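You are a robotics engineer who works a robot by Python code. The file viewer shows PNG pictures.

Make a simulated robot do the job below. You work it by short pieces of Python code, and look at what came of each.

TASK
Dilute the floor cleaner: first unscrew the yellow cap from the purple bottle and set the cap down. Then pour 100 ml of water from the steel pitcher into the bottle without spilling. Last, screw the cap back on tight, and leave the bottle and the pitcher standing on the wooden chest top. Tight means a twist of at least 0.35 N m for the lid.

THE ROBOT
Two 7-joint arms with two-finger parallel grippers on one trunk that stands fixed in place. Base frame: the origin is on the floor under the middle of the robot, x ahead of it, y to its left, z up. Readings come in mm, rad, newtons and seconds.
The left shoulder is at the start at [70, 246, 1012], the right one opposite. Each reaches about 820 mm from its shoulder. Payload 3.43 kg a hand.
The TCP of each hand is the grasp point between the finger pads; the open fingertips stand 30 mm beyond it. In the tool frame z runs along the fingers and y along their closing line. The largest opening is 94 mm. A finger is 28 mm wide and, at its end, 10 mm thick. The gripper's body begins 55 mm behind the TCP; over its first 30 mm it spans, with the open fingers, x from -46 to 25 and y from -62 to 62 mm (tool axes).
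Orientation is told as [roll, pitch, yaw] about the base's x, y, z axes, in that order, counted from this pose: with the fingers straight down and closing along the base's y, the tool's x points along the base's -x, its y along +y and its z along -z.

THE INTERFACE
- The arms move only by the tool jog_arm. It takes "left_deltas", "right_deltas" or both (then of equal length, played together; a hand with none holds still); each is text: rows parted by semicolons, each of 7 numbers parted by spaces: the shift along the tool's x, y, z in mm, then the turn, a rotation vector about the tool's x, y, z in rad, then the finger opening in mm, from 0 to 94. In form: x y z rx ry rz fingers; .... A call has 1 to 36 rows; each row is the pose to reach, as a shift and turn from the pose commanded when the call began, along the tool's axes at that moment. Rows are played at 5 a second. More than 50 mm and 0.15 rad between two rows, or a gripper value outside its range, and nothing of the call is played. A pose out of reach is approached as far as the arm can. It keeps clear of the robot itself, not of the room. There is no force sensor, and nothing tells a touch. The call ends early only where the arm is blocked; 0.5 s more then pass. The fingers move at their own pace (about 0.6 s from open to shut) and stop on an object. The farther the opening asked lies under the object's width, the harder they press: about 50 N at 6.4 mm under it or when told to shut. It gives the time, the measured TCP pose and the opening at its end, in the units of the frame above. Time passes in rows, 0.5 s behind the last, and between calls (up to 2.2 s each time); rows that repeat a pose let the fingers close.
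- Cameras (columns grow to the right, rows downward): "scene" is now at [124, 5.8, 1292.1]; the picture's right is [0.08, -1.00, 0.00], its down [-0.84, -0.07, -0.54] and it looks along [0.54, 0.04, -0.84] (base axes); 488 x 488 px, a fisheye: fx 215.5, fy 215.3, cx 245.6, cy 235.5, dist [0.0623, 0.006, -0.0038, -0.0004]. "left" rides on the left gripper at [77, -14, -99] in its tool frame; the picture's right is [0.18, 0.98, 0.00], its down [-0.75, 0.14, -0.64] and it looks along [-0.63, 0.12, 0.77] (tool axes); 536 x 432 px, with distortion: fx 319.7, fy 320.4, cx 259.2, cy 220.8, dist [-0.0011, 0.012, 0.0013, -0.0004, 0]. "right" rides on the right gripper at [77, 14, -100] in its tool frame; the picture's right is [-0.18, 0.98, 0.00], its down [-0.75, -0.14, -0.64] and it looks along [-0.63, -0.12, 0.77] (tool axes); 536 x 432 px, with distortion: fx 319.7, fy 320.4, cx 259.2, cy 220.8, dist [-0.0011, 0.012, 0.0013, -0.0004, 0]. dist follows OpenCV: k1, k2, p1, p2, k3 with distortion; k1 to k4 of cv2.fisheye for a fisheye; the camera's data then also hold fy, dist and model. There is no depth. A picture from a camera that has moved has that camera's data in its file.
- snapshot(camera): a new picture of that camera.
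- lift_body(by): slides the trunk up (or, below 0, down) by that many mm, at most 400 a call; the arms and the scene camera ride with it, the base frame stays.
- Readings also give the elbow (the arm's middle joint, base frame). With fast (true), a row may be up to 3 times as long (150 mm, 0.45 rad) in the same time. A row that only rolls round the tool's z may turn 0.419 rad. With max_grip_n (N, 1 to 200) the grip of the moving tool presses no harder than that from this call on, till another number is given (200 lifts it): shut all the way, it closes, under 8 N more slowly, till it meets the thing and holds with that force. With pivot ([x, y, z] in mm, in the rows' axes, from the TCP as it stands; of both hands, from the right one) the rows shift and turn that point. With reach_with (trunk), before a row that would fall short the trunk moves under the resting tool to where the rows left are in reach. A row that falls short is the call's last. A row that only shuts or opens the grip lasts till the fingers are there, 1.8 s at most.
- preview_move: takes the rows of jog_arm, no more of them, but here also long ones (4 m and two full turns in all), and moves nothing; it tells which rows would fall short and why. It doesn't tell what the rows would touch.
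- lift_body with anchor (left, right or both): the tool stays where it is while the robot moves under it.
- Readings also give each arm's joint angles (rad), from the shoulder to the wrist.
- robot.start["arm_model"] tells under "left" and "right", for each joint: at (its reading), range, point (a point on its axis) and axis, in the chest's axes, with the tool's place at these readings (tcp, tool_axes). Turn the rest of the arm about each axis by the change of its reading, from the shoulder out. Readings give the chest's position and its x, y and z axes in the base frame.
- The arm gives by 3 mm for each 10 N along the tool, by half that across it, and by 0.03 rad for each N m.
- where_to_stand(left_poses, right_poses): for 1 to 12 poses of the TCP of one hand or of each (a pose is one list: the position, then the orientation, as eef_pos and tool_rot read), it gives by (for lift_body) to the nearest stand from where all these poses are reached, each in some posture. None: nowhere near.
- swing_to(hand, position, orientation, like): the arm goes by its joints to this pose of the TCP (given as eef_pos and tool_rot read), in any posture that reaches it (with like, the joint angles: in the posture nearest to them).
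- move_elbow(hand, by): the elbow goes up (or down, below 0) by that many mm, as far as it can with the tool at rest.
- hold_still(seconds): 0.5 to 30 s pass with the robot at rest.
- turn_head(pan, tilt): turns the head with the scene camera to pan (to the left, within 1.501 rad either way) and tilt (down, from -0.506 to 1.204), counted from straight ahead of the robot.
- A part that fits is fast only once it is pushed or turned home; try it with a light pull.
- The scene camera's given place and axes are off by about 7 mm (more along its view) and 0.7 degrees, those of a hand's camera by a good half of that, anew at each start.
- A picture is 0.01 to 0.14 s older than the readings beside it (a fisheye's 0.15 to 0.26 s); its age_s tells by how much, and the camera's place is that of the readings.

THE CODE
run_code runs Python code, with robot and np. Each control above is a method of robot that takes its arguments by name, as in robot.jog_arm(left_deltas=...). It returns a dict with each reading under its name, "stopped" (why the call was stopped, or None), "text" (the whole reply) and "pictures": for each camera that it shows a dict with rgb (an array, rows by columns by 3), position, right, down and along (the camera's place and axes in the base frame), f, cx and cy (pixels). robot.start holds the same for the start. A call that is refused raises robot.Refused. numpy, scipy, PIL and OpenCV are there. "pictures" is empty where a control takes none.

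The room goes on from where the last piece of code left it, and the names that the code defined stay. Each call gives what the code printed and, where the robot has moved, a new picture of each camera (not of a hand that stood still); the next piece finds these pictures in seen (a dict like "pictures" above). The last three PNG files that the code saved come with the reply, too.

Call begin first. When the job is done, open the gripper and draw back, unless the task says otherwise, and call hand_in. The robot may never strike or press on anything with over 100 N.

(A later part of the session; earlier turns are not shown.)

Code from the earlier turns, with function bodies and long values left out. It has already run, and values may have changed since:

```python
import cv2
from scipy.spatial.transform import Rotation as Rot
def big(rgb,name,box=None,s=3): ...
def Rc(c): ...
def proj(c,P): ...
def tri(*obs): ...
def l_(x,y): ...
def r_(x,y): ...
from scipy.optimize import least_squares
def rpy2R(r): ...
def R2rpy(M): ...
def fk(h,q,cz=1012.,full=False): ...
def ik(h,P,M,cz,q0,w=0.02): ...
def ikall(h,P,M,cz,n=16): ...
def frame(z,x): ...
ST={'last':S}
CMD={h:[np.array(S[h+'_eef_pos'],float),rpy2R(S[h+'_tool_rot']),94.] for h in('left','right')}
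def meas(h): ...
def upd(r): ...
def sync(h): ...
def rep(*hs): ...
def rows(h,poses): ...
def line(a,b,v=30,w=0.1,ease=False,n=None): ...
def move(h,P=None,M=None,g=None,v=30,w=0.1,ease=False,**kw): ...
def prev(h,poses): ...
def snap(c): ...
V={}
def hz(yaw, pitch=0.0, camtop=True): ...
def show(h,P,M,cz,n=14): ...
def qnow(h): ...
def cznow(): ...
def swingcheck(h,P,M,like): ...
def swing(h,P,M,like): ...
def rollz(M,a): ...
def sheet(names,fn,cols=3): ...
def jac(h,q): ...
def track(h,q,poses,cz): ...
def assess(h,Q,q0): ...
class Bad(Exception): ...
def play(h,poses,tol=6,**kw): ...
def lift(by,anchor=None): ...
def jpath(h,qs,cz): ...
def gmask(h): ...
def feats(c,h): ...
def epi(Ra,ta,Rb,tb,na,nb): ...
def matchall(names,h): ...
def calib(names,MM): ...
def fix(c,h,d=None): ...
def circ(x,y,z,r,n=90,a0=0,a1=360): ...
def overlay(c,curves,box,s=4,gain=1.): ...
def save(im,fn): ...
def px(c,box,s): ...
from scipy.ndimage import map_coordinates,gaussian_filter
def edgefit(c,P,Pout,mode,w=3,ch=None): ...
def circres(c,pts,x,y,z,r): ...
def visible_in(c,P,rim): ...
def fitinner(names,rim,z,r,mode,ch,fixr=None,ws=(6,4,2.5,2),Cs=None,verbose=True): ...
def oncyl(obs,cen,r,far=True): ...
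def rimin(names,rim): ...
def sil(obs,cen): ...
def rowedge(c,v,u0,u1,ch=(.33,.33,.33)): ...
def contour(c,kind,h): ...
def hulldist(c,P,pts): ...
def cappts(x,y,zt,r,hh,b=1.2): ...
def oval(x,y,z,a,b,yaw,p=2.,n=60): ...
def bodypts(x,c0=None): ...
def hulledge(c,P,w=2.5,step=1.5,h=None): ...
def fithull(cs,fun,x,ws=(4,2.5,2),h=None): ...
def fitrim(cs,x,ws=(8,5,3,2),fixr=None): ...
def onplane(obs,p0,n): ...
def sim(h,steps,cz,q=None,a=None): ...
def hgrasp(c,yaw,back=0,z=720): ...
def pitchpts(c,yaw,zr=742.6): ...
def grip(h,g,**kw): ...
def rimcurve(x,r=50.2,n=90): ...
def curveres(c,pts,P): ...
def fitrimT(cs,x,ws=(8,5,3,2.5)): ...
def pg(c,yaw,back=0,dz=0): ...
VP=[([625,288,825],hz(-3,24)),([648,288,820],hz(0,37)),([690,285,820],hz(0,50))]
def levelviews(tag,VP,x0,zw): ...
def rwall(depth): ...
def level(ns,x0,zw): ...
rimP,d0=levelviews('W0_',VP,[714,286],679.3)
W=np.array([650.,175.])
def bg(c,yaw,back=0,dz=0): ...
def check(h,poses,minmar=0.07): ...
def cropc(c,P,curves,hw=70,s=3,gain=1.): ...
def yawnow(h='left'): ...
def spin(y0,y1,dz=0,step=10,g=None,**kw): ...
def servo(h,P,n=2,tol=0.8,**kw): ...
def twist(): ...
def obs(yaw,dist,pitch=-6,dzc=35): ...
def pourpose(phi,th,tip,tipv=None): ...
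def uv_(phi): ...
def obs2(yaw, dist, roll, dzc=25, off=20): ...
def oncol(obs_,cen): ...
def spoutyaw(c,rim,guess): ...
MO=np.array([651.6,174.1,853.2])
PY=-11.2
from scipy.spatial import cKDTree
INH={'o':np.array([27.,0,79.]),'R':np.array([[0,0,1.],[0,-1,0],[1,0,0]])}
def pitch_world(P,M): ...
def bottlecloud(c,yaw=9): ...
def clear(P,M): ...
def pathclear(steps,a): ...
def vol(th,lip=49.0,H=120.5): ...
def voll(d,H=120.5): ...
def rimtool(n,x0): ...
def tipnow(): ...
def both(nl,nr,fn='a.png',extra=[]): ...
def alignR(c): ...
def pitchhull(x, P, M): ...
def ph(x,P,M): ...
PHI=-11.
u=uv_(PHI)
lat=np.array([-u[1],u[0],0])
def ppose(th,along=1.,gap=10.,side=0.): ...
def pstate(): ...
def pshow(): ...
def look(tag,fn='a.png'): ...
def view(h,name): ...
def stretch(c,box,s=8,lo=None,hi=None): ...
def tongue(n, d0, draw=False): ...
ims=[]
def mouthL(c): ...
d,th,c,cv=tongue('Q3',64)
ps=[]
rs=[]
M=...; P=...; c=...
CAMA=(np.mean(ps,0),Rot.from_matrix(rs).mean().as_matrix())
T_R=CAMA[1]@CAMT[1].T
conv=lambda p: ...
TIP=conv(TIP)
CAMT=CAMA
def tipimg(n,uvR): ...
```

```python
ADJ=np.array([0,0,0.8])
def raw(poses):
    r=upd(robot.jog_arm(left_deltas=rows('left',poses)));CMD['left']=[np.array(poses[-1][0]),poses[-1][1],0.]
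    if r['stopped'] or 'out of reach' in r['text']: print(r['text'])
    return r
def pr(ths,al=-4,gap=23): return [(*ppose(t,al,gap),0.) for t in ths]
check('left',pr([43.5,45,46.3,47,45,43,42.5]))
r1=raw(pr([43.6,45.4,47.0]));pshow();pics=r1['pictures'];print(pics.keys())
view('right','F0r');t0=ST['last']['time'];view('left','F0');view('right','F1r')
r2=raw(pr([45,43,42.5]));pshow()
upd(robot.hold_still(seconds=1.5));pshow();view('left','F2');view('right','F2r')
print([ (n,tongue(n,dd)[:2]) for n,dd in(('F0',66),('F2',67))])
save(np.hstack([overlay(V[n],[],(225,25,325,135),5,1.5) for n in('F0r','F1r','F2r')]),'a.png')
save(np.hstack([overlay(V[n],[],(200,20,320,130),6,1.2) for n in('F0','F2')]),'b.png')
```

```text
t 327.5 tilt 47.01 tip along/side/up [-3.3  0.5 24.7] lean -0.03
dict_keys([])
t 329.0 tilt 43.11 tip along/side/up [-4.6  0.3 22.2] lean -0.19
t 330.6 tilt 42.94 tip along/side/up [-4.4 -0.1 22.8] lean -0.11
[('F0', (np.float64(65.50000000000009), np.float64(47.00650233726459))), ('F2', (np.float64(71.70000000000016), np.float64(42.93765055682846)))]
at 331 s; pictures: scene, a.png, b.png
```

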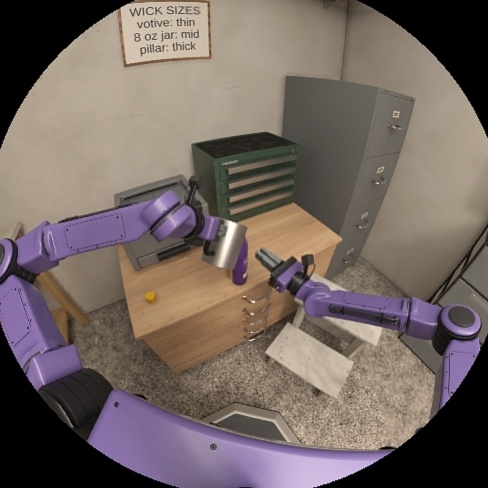

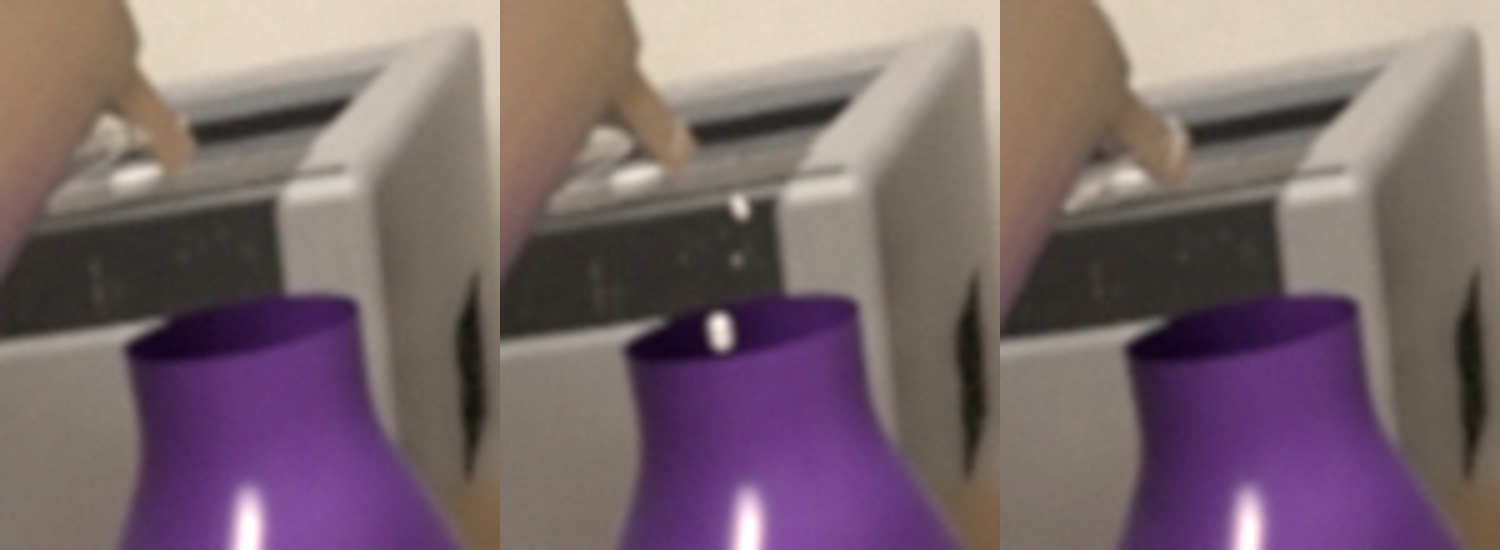

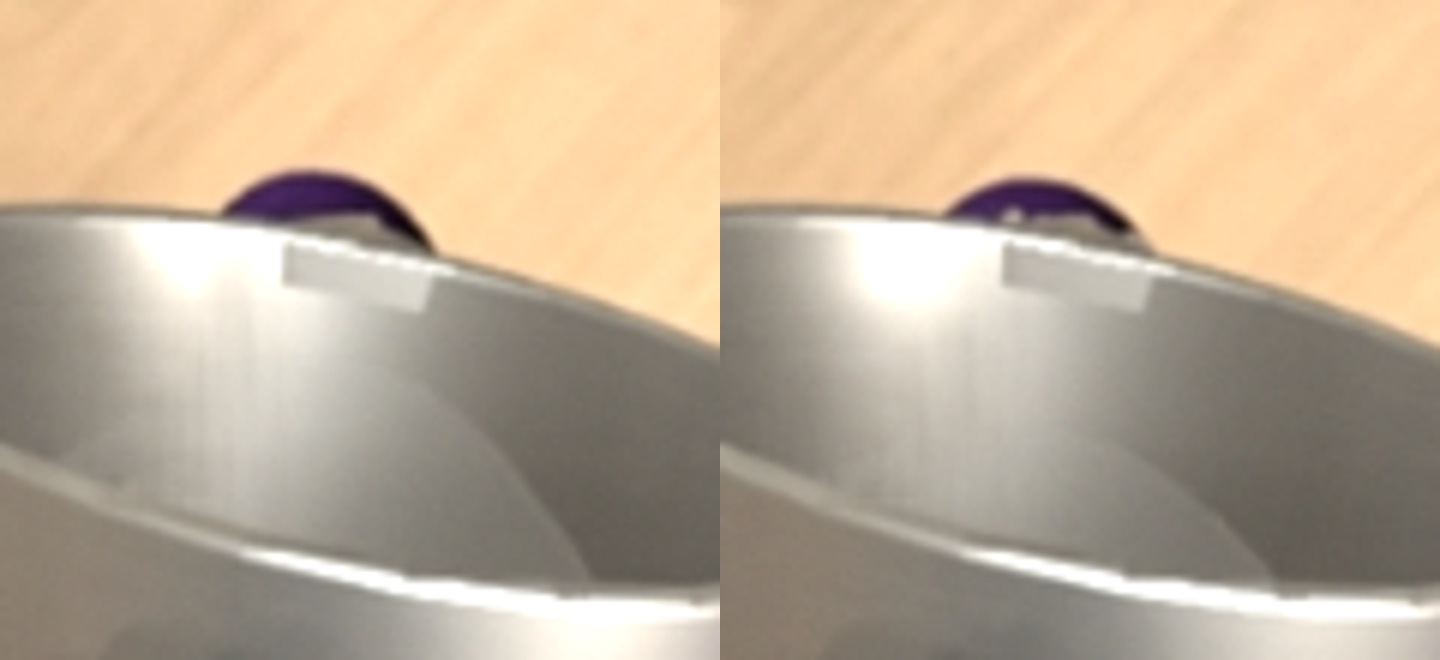

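```python
def tongue(n,d0,rng=5,th=None):
    P,M=V[n]['tool'];c=fix(V[n],'left')
    M=Rot.from_matrix([M,Rc(c)@CAMT[1].T]).mean().as_matrix()
    o,Rm=pitch_world(P,M)
    c={**c,'position':P+M@CAMT[0],'right':M@CAMT[1][:,0],'down':M@CAMT[1][:,1],'along':M@CAMT[1][:,2]}
    def curve(d,a0=-42,a1=42,k=85):
        t=np.radians(np.linspace(a0,a1,k));z=0*t-20
        for _ in range(3):
            r_=48.95+z*1.25/63.2;x,y=r_*np.cos(t),r_*np.sin(t);z=-d-(Rm[2,0]*x+Rm[2,1]*y)/Rm[2,2]
        return np.c_[x,y,z]@Rm.T+o
    nr=proj(c,circ(0,0,0,49,60,130,230)@Rm.T+o);nr=nr[np.argsort(nr[:,0])]
    g=gaussian_filter(c['rgb'].astype(float).mean(2),0.6);ds=np.arange(d0-rng,d0+rng,.05);sc=[]
    for d in ds:
        a=proj(c,curve(d,-40,-10,40));b1=proj(c,curve(d+.6,-40,-10,40));b0=proj(c,curve(d-.6,-40,-10,40))
        b2=proj(c,curve(d+2,-40,-10,40));b3=proj(c,curve(d-2,-40,-10,40))
        ok=b2[:,1]<np.interp(b2[:,0],nr[:,0],nr[:,1])-3.5;f=lambda p:map_coordinates(g,[p[:,1],p[:,0]],order=1)
        sc.append(((f(b1)-f(b0))-0.3*(f(b2)-f(b3)))[ok].mean() if ok.sum()>8 else 0)
    sc=gaussian_filter(np.array(sc),3);d=ds[sc.argmax()]
    return round(float(d),2),round(float(np.degrees(np.arccos(Rm[2,2]))),2),c,curve(d,k=25),round(float(sc.max()),1)
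ims=[]
for n in('Q1','Q20','Q21','Q22','Q24','Q3','F0','F2'):
    d,th,c,cv,s=tongue(n,66);print(n,th,'depth',d,s);ims.append(overlay(c,[cv],(205,55,305,125),4,1.2))
save(np.vstack([np.hstack(ims[:4]),np.hstack(ims[4:])]),'a.png')
```

```text
Q1 40.12 depth 65.55 3.8
Q20 42.41 depth 65.4 3.1
Q21 44.22 depth 65.7 3.8
Q22 45.18 depth 65.65 2.8
Q24 40.28 depth 65.25 3.8
Q3 42.78 depth 65.35 3.4
F0 47.04 depth 65.95 2.4
F2 42.92 depth 65.6 4.1
at 331 s; pictures: a.png
```

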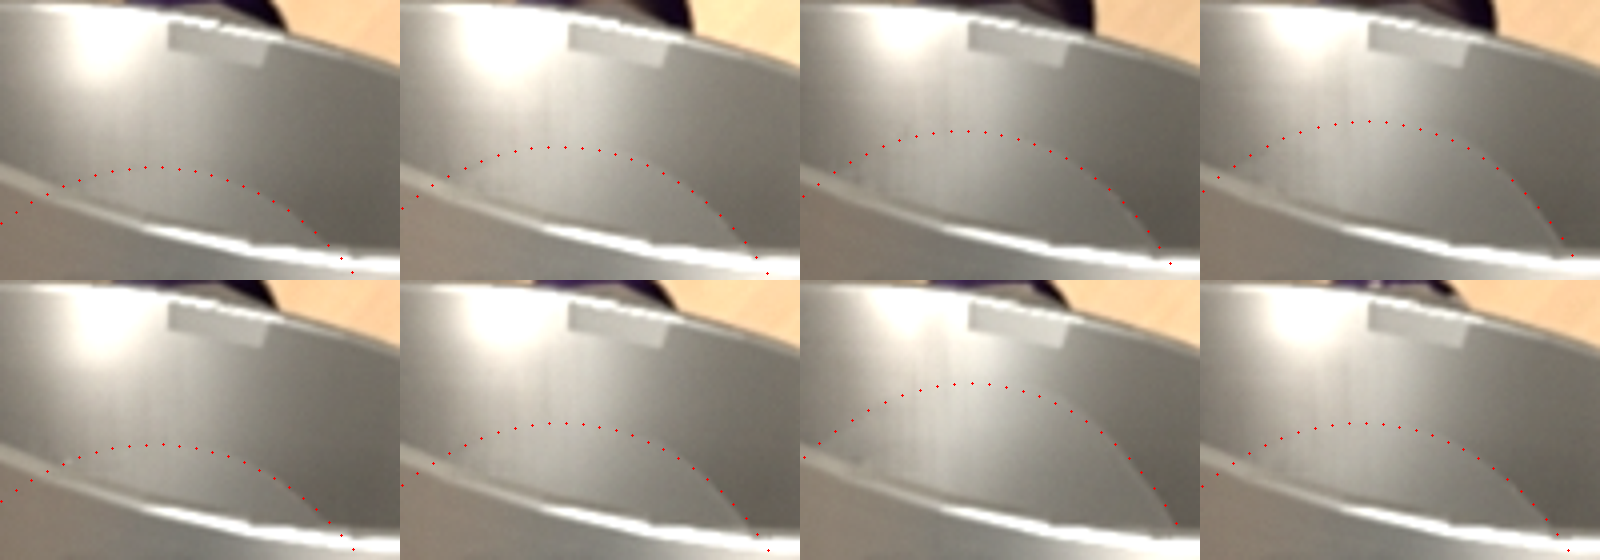

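```python
raw(pr([44,46,47.5,48.5,49]));pshow()
ns=[]
for i in range(4):
    view('right','H%dr'%i);ns.append('H%dr'%i)
    if i in(0,3): view('left','H%d'%i)
    if i<3: upd(robot.hold_still(seconds=0.5))
pshow()
raw(pr([47,45,44]));upd(robot.hold_still(seconds=1.0));pshow();view('left','H5');view('right','H5r')
print([(n,tongue(n,67)[:2]) for n in('H0','H3','H5')])
save(np.hstack([overlay(V[n],[],(235,25,315,135),4,1.5) for n in ns+['H5r']]),'a.png')
save(np.hstack([overlay(V[n],[tongue(n,67)[3]] if 0 else [],(200,20,320,130),4,1.2) for n in('H0','H3','H5')]),'b.png')
big(snap('scene')['rgb'],'c.png',(190,215,290,330),7)
```

```text
t 331.8 tilt 49.01 tip along/side/up [-4.7 -0.  23.2] lean -0.05
t 334.1 tilt 49.13 tip along/side/up [-4.8 -0.1 23.1] lean -0.09
t 336.9 tilt 44.54 tip along/side/up [-3.1 -0.6 23.9] lean -0.01
[('H0', (66.05, 48.97)), ('H3', (69.65, 49.1)), ('H5', (68.3, 44.34))]
at 339 s; pictures: scene, left, a.png, b.png, c.png
```

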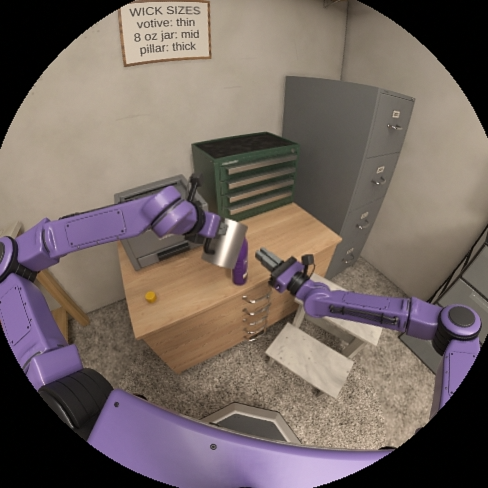

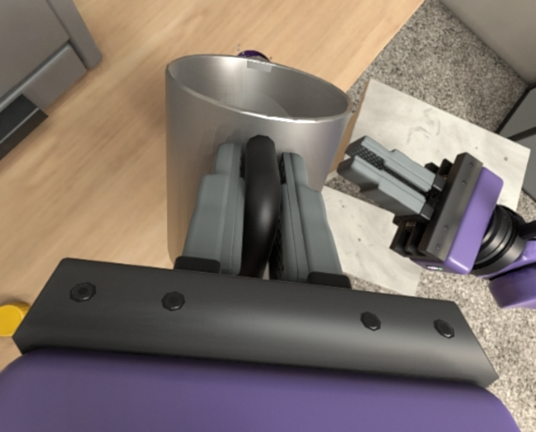

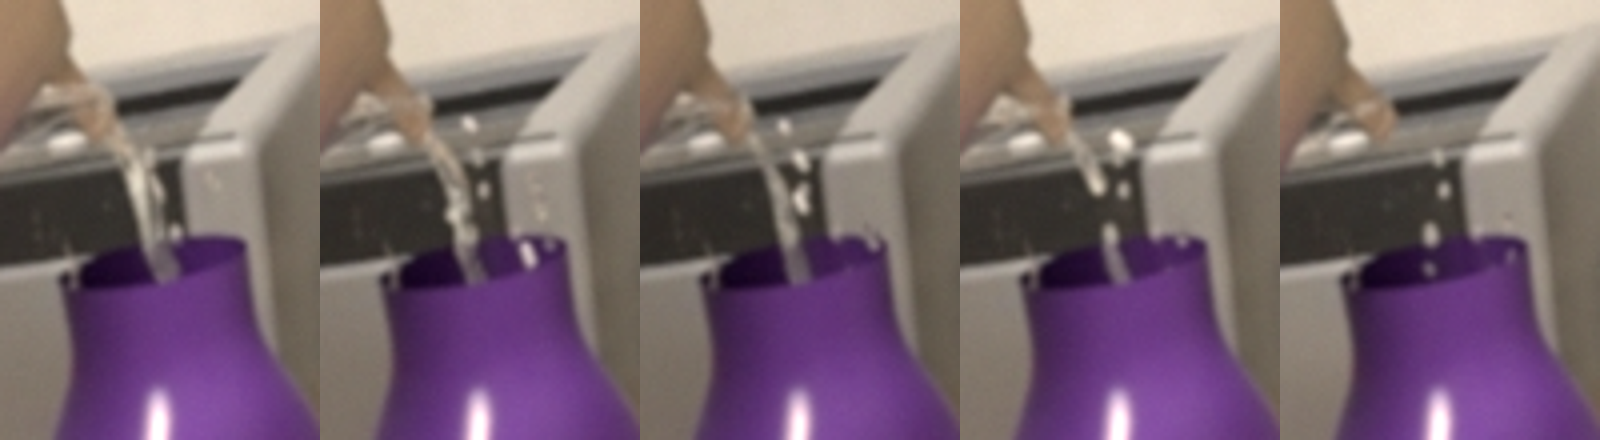

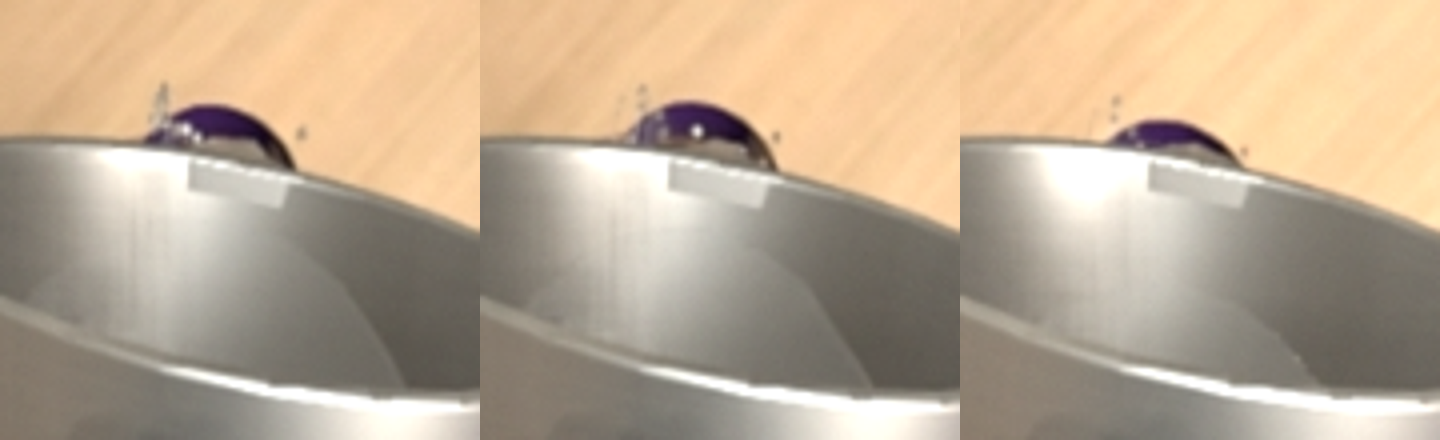

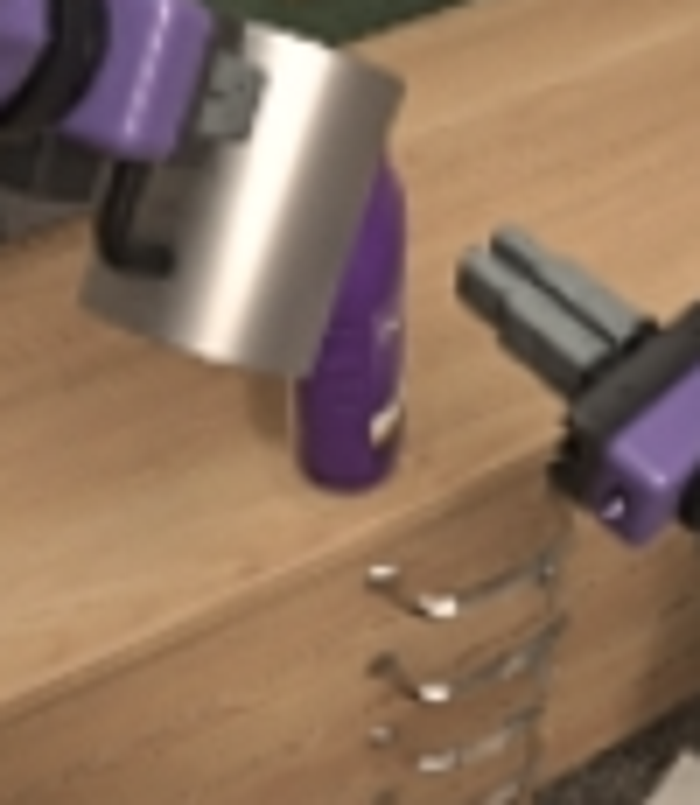

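```python
_xs=np.linspace(-48.9,48.9,400)[:,None];_zs=np.linspace(0,120.5,600)[None];_wd=2*np.sqrt(np.maximum((48.95-_zs*1.25/63.2)**2-_xs**2,0))
def Vt(d,th): return (_wd*np.clip((_zs-(d-_xs*np.tan(np.radians(th))))/0.2+.5,0,1)).sum()*(97.8/399)*(120.5/599)/1000
VB=Vt(63.0,0)
def poured(d,th): return VB-Vt(d-2.45,th)
from scipy.optimize import brentq
def d_for(ml,th): return brentq(lambda d:poured(d,th)-ml,55,100)
def tilt_for(ml,head=7.6):
    return brentq(lambda th:66.2*np.tan(np.radians(th))-d_for(ml,th)-head,44,64)
view('left','H6');d,th,*_=tongue('H6',68.3,3);ml=poured(d,th);print('now',d,th,ml,[ (m,round(tilt_for(m),1)) for m in(10,20,40,60,80,100)])
ADJ=np.array([0,0,0.8]);th0=tilt_for(ml)
raw(pr([45.5,47.5,th0-.7,th0],-3.5));tl=ST['last']['time']-0.4;est=ml;log=[]
for i in range(14):
    n='J%d'%i;view('left',n)
    if i%3==1: view('right',n+'r')
    t=ST['last']['time'];est+=5.5*(t-tl);tl=t;thm=pstate()[0]
    d,th,_,_,s=tongue(n,d_for(est,thm),2.5);m=poured(d,th);est=0.5*est+0.5*m
    print('t %.1f tilt %.2f d %.2f s %.1f ml %.1f est %.1f'%(t,th,d,s,m,est),pstate()[1].round(1))
    if est>73: break
    raw(pr([min(tilt_for(est+5),54.0)],-3.5))
thb=pstate()[0];raw(pr([thb-2,thb-4,thb-5.5,thb-6.5],-3.5));upd(robot.hold_still(seconds=1.5));pshow()
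view('left','J99');d,th,c,cv,s=tongue('J99',d_for(est+5,pstate()[0]),4);print('after',d,th,s,poured(d,th))
ns=[n for n in V if n[0]=='J' and n[-1]=='r']
save(np.hstack([overlay(V[n],[],(235,25,315,135),4,1.5) for n in ns]),'a.png');save(overlay(c,[cv],(200,40,320,130),6,1.2),'b.png')
```

```text
now 68.85 44.33 21.06414034816379 [(10, 48.6), (20, 49.1), (40, 50.2), (60, 51.2), (80, 52.2), (100, 53.3)]
t 340.3 tilt 49.29 d 69.55 s 2.1 ml 24.7 est 24.0 [-2.2 -0.1 24.6]
t 341.4 tilt 49.96 d 69.98 s 2.7 ml 27.5 est 28.8 [-2.9 -0.5 23.6]
t 342.2 tilt 49.96 d 70.93 s 2.5 ml 34.3 est 33.7 [-3.  -0.7 23.5]
t 343.1 tilt 50.32 d 71.78 s 1.5 ml 40.1 est 39.4 [-3.5  0.7 22.8]
t 344.1 tilt 50.47 d 70.73 s 2.5 ml 32.6 est 38.7 [-2.4 -0.4 23.7]
t 345.3 tilt 50.51 d 71.69 s 2.3 ml 39.3 est 42.3 [-1.8  0.5 24.3]
t 346.4 tilt 50.81 d 72.92 s 2.4 ml 47.7 est 48.1 [-3.1  0.7 23. ]
t 347.3 tilt 51.28 d 73.58 s 1.5 ml 52.0 est 52.5 [-3.5  0.3 22.7]
t 348.2 tilt 51.26 d 74.87 s 1.6 ml 60.8 est 59.1 [-3.5  0.1 22.6]
t 349.2 tilt 51.45 d 75.16 s 1.8 ml 62.6 est 63.6 [-2.4 -0.1 23.7]
t 350.2 tilt 52.09 d 75.81 s 2.9 ml 66.4 est 67.7 [-3.5 -0.6 23.1]
t 351.4 tilt 52.02 d 75.59 s 1.8 ml 65.0 est 69.7 [-2.9  0.5 24.9]
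t 352.3 tilt 52.41 d 77.25 s 1.5 ml 75.6 est 75.1 [-1.5  1.1 23.7]
t 355.7 tilt 46.43 tip along/side/up [-2.3 -0.2 23.1] lean -0.07
after 76.84 46.47 3.3 77.29502857742455
at 356 s; pictures: scene, left, a.png, b.png
```

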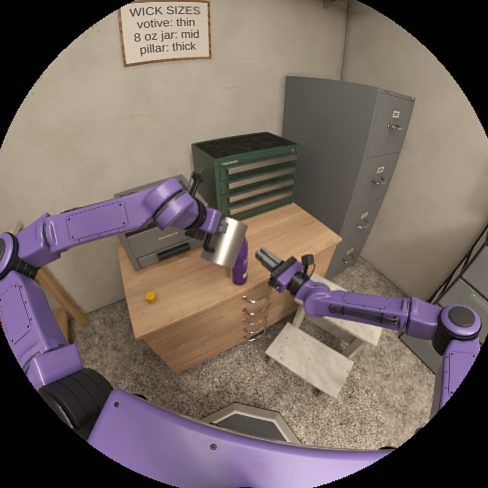

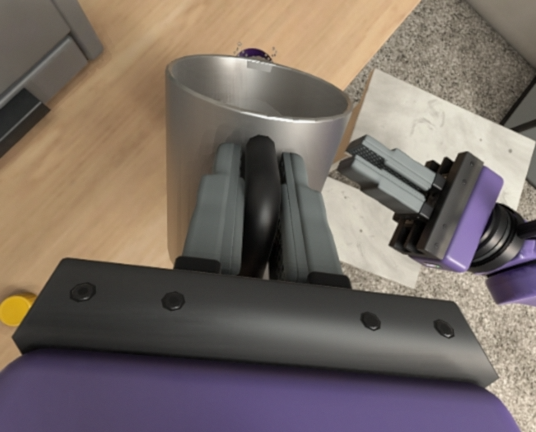

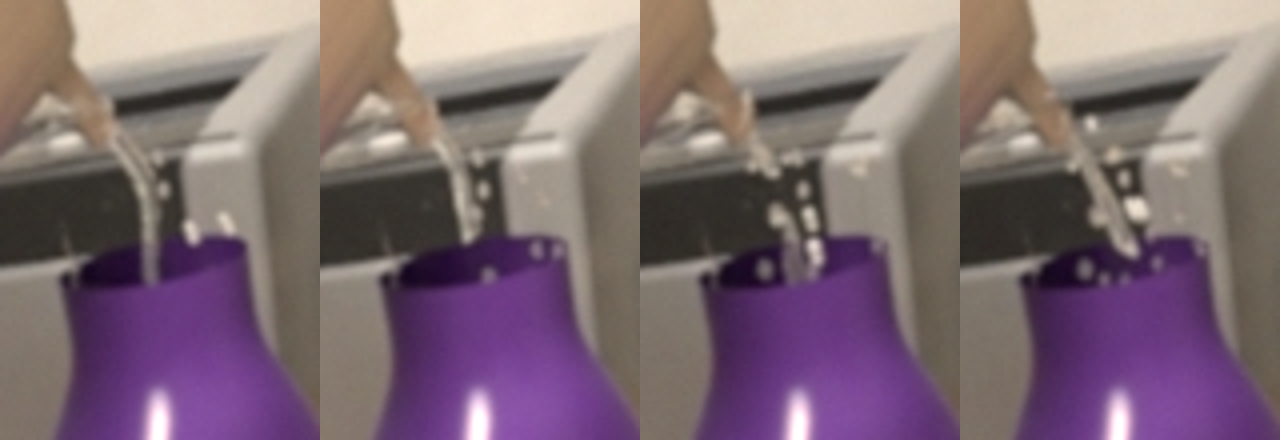

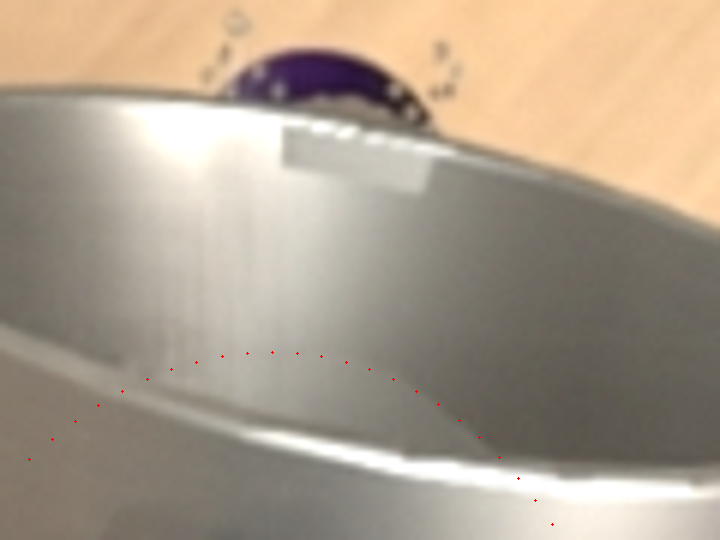

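```python
def restlevel(tag,est,ths):
    out=[]
    for i,t_ in enumerate(ths):
        raw(pr([t_],-4));upd(robot.hold_still(seconds=1.0));n='%s%d'%(tag,i);view('left',n);d,th,c,cv,s=tongue(n,d_for(est,pstate()[0]),3);out.append(poured(d,th));print(th,d,s,round(out[-1],1))
    return float(np.median(out))
ml=restlevel('JA',77,(46.8,47.6,47.2));print('ml',ml)
need=98-ml;th0=tilt_for(ml)
raw(pr([49,51,th0-.5,th0],-4));tl=ST['last']['time']-0.5;est=ml
for i in range(8):
    n='JB%d'%i;view('left',n)
    if i%2==1: view('right',n+'r')
    t=ST['last']['time'];est+=4.4*(t-tl);tl=t;thm=pstate()[0]
    d,th,_,_,s=tongue(n,d_for(est,thm)+.4,2.0);m=poured(d,th)-2;est=0.7*est+0.3*m
    print('t %.1f tilt %.2f d %.2f s %.1f ml %.1f est %.1f'%(t,th,d,s,m,est),pstate()[1].round(1))
    if est>92.5: break
    raw(pr([min(tilt_for(est+4),54.0)],-4))
thb=pstate()[0];raw(pr([thb-2,thb-4,thb-5,48],-4));upd(robot.hold_still(seconds=1.0))
ml=restlevel('JC',est+3,(48.3,47.6,48.6));print('ml',ml)
ns=[n for n in V if n[:2]=='JB' and n[-1]=='r']
d,th,c,cv,s=tongue('JC2',d_for(ml,48.6),3)
save(np.hstack([overlay(V[n],[],(235,25,315,135),4,1.5) for n in ns]),'a.png');save(overlay(c,[cv],(200,40,320,130),6,1.2),'b.png')
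```

```text
47.12 77.23 4.4 79.8
47.91 76.43 3.7 73.8
47.48 76.76 3.6 76.3
ml 76.33156479165552
t 362.1 tilt 52.16 d 77.79 s 1.8 ml 77.5 est 78.2 [-2.8  0.1 24.2]
t 363.3 tilt 52.72 d 78.60 s 2.1 ml 82.1 est 83.1 [-3.3  0.2 23.5]
t 364.1 tilt 52.77 d 79.50 s 1.7 ml 87.9 est 87.0 [-3.5  0.2 23.2]
t 365.0 tilt 52.78 d 78.41 s 1.7 ml 80.8 est 87.9 [-3.8  0.3 23. ]
t 366.3 tilt 53.06 d 78.75 s 2.5 ml 82.6 est 90.3 [-3.3  1.8 24.4]
t 367.0 tilt 52.97 d 80.64 s 1.3 ml 94.9 est 93.8 [-3.2  2.2 24.8]
48.36 79.91 3.8 97.5
48.02 78.83 3.6 90.4
48.64 79.4 3.8 93.8
ml 93.81527449968024
at 375 s; pictures: scene, left, a.png, b.png
```

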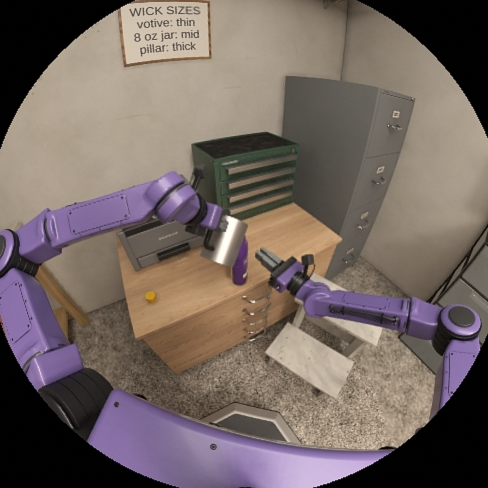

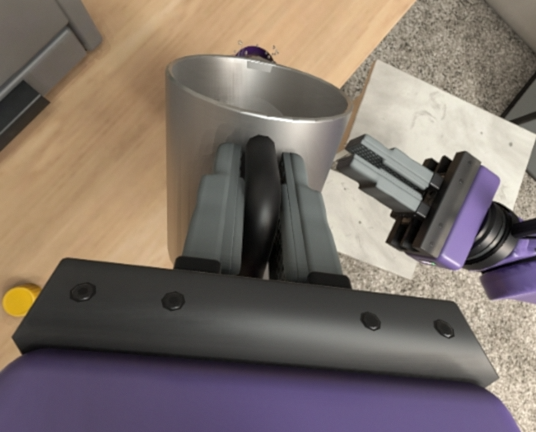

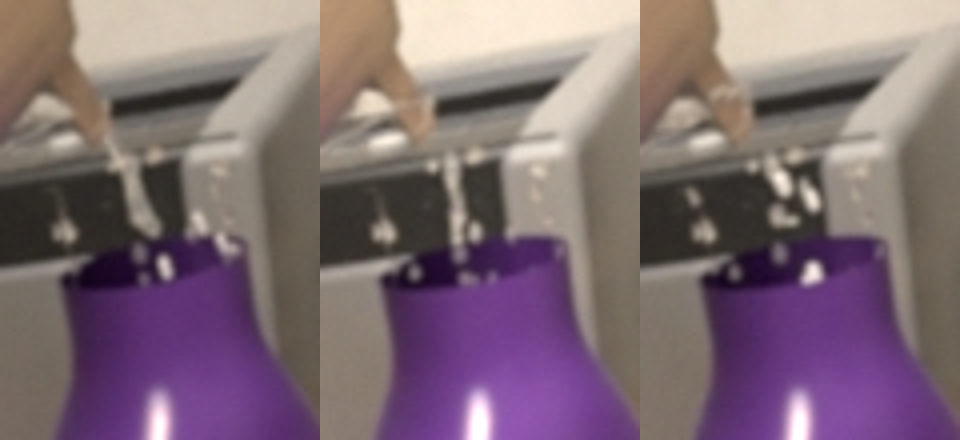

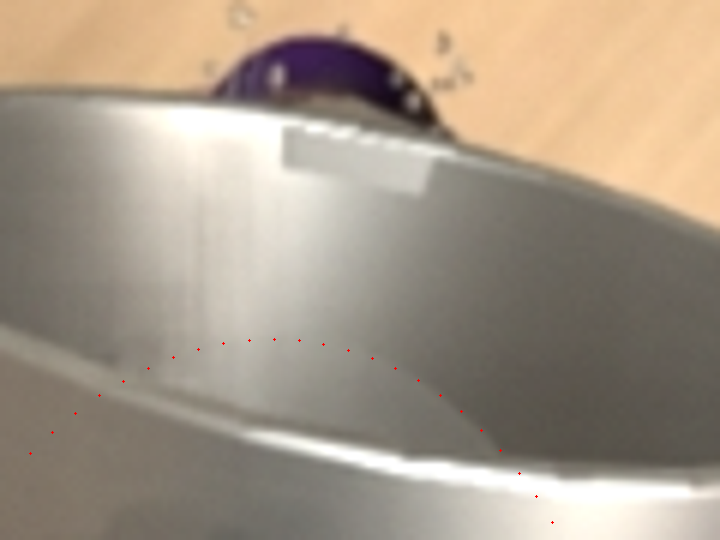

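```python
m2=restlevel('JD',94,(48.0,48.8,48.2,48.6));ml=(m2*4+93.9*3)/7;print('ml',ml)
need=100.5-ml;nrow=int(round(need/3.2/0.2));print(need,nrow)
if need>1.5:
    raw(pr([50,52]+[53.1]*nrow+[51.5,49.5,48.5],-4));upd(robot.hold_still(seconds=1.0))
m3=restlevel('JE',100,(49.0,48.5,49.2,48.7));print('ml',m3);pshow()
```

```text
48.35 79.65 4.2 95.7
48.98 79.56 3.8 94.6
48.7 79.29 3.4 93.0
48.87 79.31 3.5 93.0
ml 93.85679357074113
6.643206429258868 10
49.27 80.31 3.1 99.4
48.99 80.61 3.6 101.7
49.6 80.0 3.9 97.0
49.26 80.44 3.5 100.3
ml 99.85293875258296
t 392.4 tilt 49.24 tip along/side/up [-2.6  1.2 23.1] lean -0.05
at 392 s; pictures: scene
```

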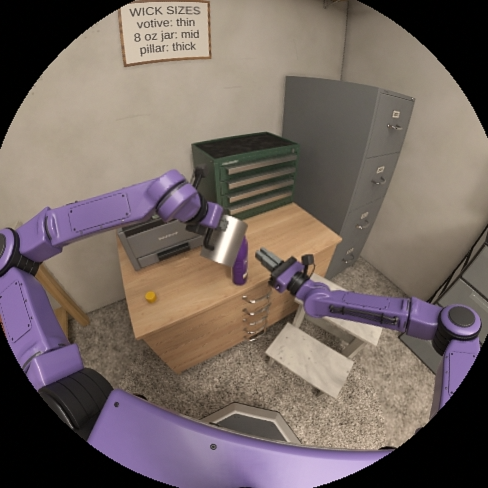

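```python
BT=cKDTree(np.vstack([bottlecloud(MO)]+[circ(*MO[:2],z,17.5,60) for z in range(850,872,2)]))
PD=np.array([718.,289.])
BACK=[ppose(42,-5,30),ppose(34,-6,52),pourpose(-6,30,MO+[0,35,66]),pourpose(5,26,[725,292,910]),pourpose(3,16,[765,302,815]),pg(PD,PY,0,25)]
sim('left',BACK,cznow());pathclear(BACK,CMD['left'])
move('left',*BACK[0],ease=True,v=4,w=.025);upd(robot.hold_still(seconds=1.5))
move('left',*BACK[1],ease=True,v=6,w=.03);view('right','Z0r');rep('left')
```

```text
[523. 199. 962.] [2.34 1.15 1.1  2.23 0.94 1.2  0.68] mar 0.29(j4) step 0.09 j6 1.20 sv 0.37 elb [ 183.  499. 1072.]
[513. 201. 965.] [2.34 1.24 1.08 2.34 0.76 1.15 0.8 ] mar 0.17(j4) step 0.09 j6 1.15 sv 0.34 elb [ 166.  511. 1055.]
[513. 221. 971.] [2.35 1.26 1.06 2.37 0.61 1.23 0.87] mar 0.14(j4) step 0.07 j6 1.19 sv 0.35 elb [ 160.  514. 1052.]
[584. 277. 952.] [2.25 1.19 1.   2.16 0.4  1.19 1.03] mar 0.16(j4) step 0.07 j6 1.19 sv 0.36 elb [ 183.  505. 1053.]
[618. 292. 832.] [ 1.88  1.14  0.93  2.03 -0.27  1.02  1.56] mar 0.35(j4) step 0.15 j6 1.02 sv 0.34 elb [ 212.  499. 1009.]
[641. 304. 741.] [ 1.47  1.05  0.99  1.67 -1.24  0.93  2.35] mar 0.49(j4) step 0.26 j6 0.89 sv 0.30 elb [234. 484. 949.]
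[523. 199. 962.] bottle/printer/right hand/top [ 10. 240.  39. 183.]
[513. 201. 965.] bottle/printer/right hand/top [ 16. 240.  39. 184.]
[513. 221. 971.] bottle/printer/right hand/top [ 27. 224.  45. 194.]
[584. 277. 952.] bottle/printer/right hand/top [ 26. 118.  67. 187.]
[618. 292. 832.] bottle/printer/right hand/top [ 35.  53. 128.  81.]
[641. 304. 741.] bottle/printer/right hand/top [ 40.  44. 175.  22.]
left [514.7 203.1 965.9] [0.038 0.981 2.967] open 17.6 q [2.335 1.234 1.087 2.332 0.778 1.148 0.787] elb [168.0, 511.6, 1055.8] err [1.9 1.8 0.5] [-0.002  0.011  0.001]
t 397.9 cz 982.4 stopped None
at 398 s; pictures: scene, left
```

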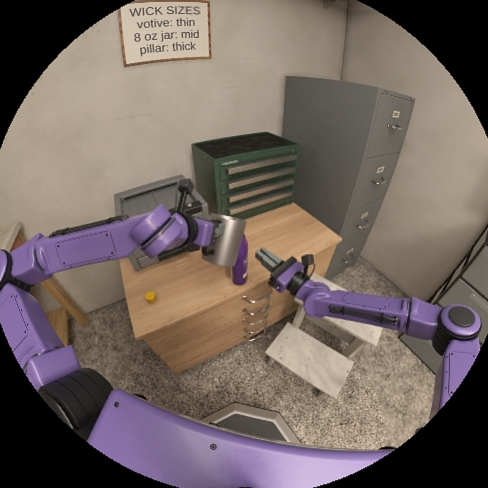

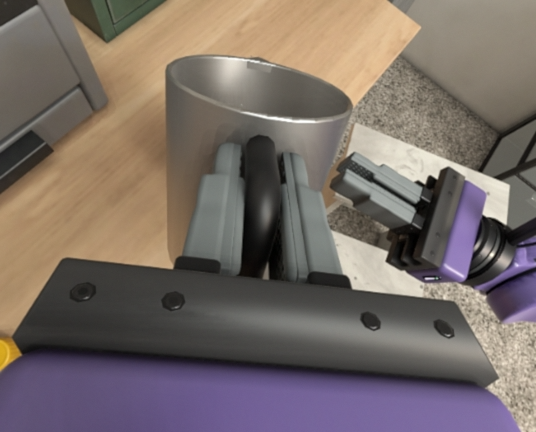

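```python
for b in BACK[2:5]: move('left',*b,ease=True,v=9,w=.035)
pd,md=pg(PD,PY,0,25);md=hz(PY,-1.2)
move('left',pd,md,ease=True,v=9,w=.03);view('left','Z1');x_,ct=rimtool('Z1',[80,0,27,0,.02]);rep('left')
move('left',pd-[0,0,19],ease=True,v=5);rep('left')
for k in range(6):
    move('left',CMD['left'][0]-[0,0,1.5],tol=8);P,M=meas('left');e=P-CMD['left'][0];er=Rot.from_matrix(M@CMD['left'][1].T).as_rotvec();print(P,e.round(1),er.round(3))
    if er[1]<-0.012 or e[2]>2.8: break
view('left','Z2')
```

```text
rim [79.625 -1.409 26.766] tilt deg [0.155 1.675] 0.2
left [642.  303.  740.8] [ 2.854  1.558 -0.481] open 17.7 q [ 1.478  1.045  0.983  1.677 -1.241  0.949  2.34 ] elb [232.8, 482.1, 945.7] err [ 0.5 -1.2 -0.2] [-0.002  0.009  0.002]
t 414.4 cz 978.8 stopped None
left [641.8 304.5 721.7] [ 2.862  1.56  -0.471] open 17.7 q [ 1.438  1.011  0.972  1.627 -1.283  0.986  2.374] elb [240.1, 477.6, 938.2] err [ 0.3  0.3 -0.3] [-0.001  0.011  0.004]
t 416.0 cz 978.8 stopped None
[641.3 303.6 721.4] [-0.2 -0.6  0.9] [-0.002  0.01   0.005]
[639.9 303.9 719.2] [-1.6 -0.3  0.2] [-0.001  0.008  0.   ]
[643.  304.6 717.3] [ 1.5  0.4 -0.2] [-0.004  0.001 -0.001]
[641.1 305.1 716. ] [-0.4  0.9  0. ] [-0.009 -0.013  0.   ]
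at 420 s; pictures: scene, left
```

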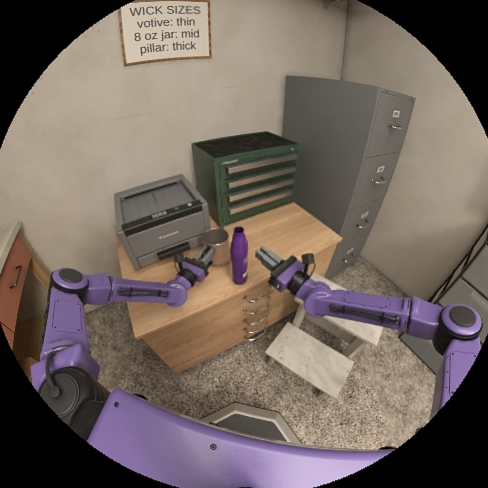

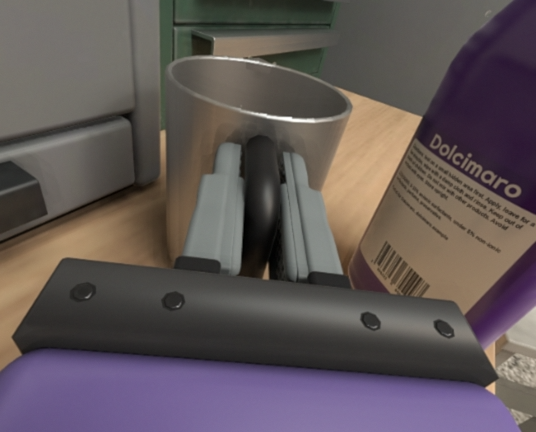

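```python
c=CMD['left'];play('left',[(c[0],c[1],g) for g in(12,16,19,22,26,32,40,40)]);upd(robot.hold_still(seconds=0.5))
VP2=[(np.array(p)+[4,6,2],m) for p,m in VP]
st=[pg(PD,PY,50,15),(pg(PD,PY,50,110)[0],hz(-4,0))];sim('left',st+VP2,cznow())
move('left',*st[0],ease=True,v=12);move('left',*st[1],ease=True,v=18);grip('left',90)
rimQ,d1=levelviews('W1_',VP2,[721,290],742.6-77)
print('poured ml',[round(voll(a)-voll(b),1) for a,b in zip(d0,d1)]);rep('left')
```

```text
[592. 314. 731.] [ 1.47  1.17  0.94  1.82 -1.32  1.    2.3 ] mar 0.64(j7) step 0.11 j6 1.00 sv 0.33 elb [201. 504. 949.]
[592. 314. 826.] [ 1.66  1.31  1.    2.05 -0.92  0.95  1.93] mar 0.46(j4) step 0.13 j6 0.95 sv 0.32 elb [170. 519. 973.]
[629 294 827] [1.94 1.15 0.93 1.97 0.08 0.77 1.39] mar 0.46(j4) step 0.23 j6 0.77 sv 0.28 elb [ 207.  500. 1014.]
[652 294 822] [2.05 0.98 0.86 1.8  0.6  0.78 1.11] mar 0.57(j4) step 0.18 j6 0.77 sv 0.27 elb [ 239.  474. 1046.]
[694 291 822] [2.02 0.76 0.87 1.47 1.21 0.81 0.63] mar 0.75(j4) step 0.22 j6 0.77 sv 0.26 elb [ 281.  430. 1061.]
rim [720.812 289.737 742.372  50.2  ] 0.49
rim [721.124 289.601 741.664  50.2  ] 0.11
rim [721.209 289.507 742.477  50.2  ] 0.11
rim [720.041 290.684 742.921  50.2  ] 0.11
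depth of water line under rim [76.85 76.78 76.62] 76.75
poured ml [np.float64(97.2), np.float64(97.6), np.float64(98.0)]
left [696.2 290.6 821.3] [ 0.004  0.698 -3.138] open 89.8 q [2.03  0.757 0.867 1.463 1.218 0.81  0.628] elb [280.9, 427.0, 1060.2] err [ 2.2 -0.4 -0.7] [-0.003  0.     0.001]
t 435.7 cz 978.5 stopped None
at 436 s; pictures: scene, left, a.png
```

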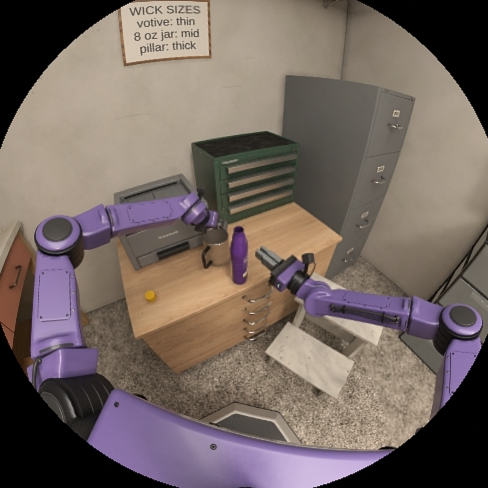

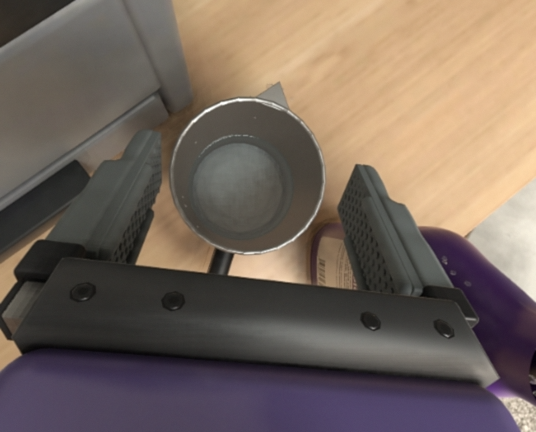

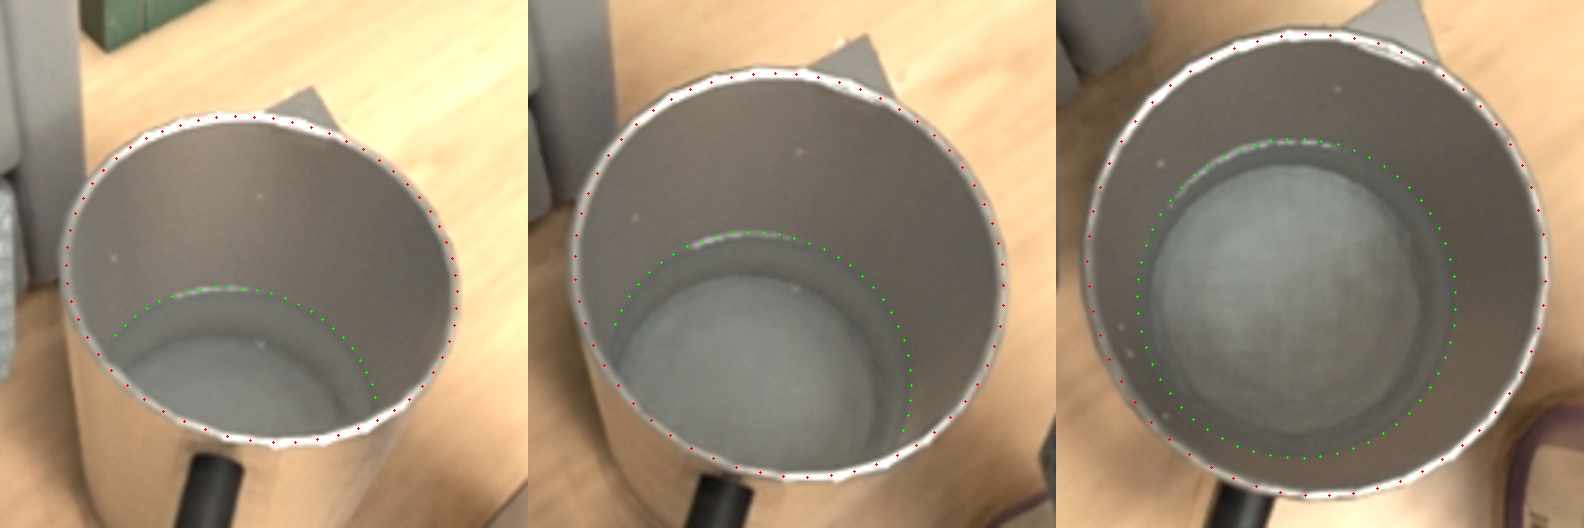

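```python
st=[([640,295,920],hz(0,50)),([590,215,950],hz(0,50))];sim('left',st,cznow())
move('left',*st[0],g=94,ease=True,v=20);view('left','I0')
move('left',*st[1],ease=True,v=20);upd(robot.hold_still(seconds=.5));view('left','I1')
st=[([520,50,830],hz(28,0)),([520,110,770],hz(15,0))];sim('right',st+[bg(W,11,100),bg(W,11,2)],cznow())
move('right',*st[0],ease=True,v=15,w=.06);grip('right',94);view('right','I2')
move('right',*st[1],ease=True,v=18);view('right','I3');rep()
big(V['I1']['rgb'],'a.png',(120,0,420,270),4);big(V['I0']['rgb'],'b.png',(236,20,536,290),4);big(V['I3']['rgb'],'c.png',(60,0,400,290),3)
```

```text
[640 295 920] [2.32 0.9  0.85 1.69 1.23 1.04 0.52] mar 0.64(j1) step 0.08 j6 0.82 sv 0.26 elb [ 227.  460. 1099.]
[590 215 950] [2.43 0.82 0.88 1.89 1.18 1.17 0.73] mar 0.53(j1) step 0.05 j6 1.05 sv 0.33 elb [ 223.  443. 1129.]
[520  50 830] [ 1.55  0.45  1.14  2.03 -0.79  1.39  1.59] mar 0.42(j7) step 0.19 j6 0.64 sv 0.21 elb [ 342. -348.  962.]
[520 110 770] [ 1.38  0.08  1.14  1.7  -0.86  1.77  1.44] mar 0.48(j2) step 0.12 j6 1.43 sv 0.40 elb [ 353. -244.  911.]
[547. 155. 750.] [ 1.29 -0.11  1.17  1.38 -0.81  1.7   1.46] mar 0.29(j2) step 0.16 j6 1.70 sv 0.43 elb [ 340. -187.  888.]
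[643. 174. 750.] [ 1.22 -0.27  1.25  0.87 -0.7   1.26  1.66] mar 0.13(j2) step 0.13 j6 1.26 sv 0.26 elb [ 322. -143.  877.]
left [590.9 215.9 950.3] [ 0.004  0.69  -3.135] open 93.6 q [2.429 0.822 0.892 1.876 1.19  1.182 0.71 ] elb [225.6, 443.0, 1128.0] err [0.9 0.9 0.3] [-0.003  0.008  0.004]
right [520.6 110.  769.8] [-2.901  1.566  0.502] open 93.8 q [ 1.372  0.086  1.14   1.702 -0.876  1.766  1.435] elb [353.7, -245.3, 907.8] err [ 0.6  0.  -0.2] [ 0.002 -0.004 -0.   ]
t 446.5 cz 978.4 stopped None
at 446 s; pictures: scene, right, left, a.png, b.png, c.png
```

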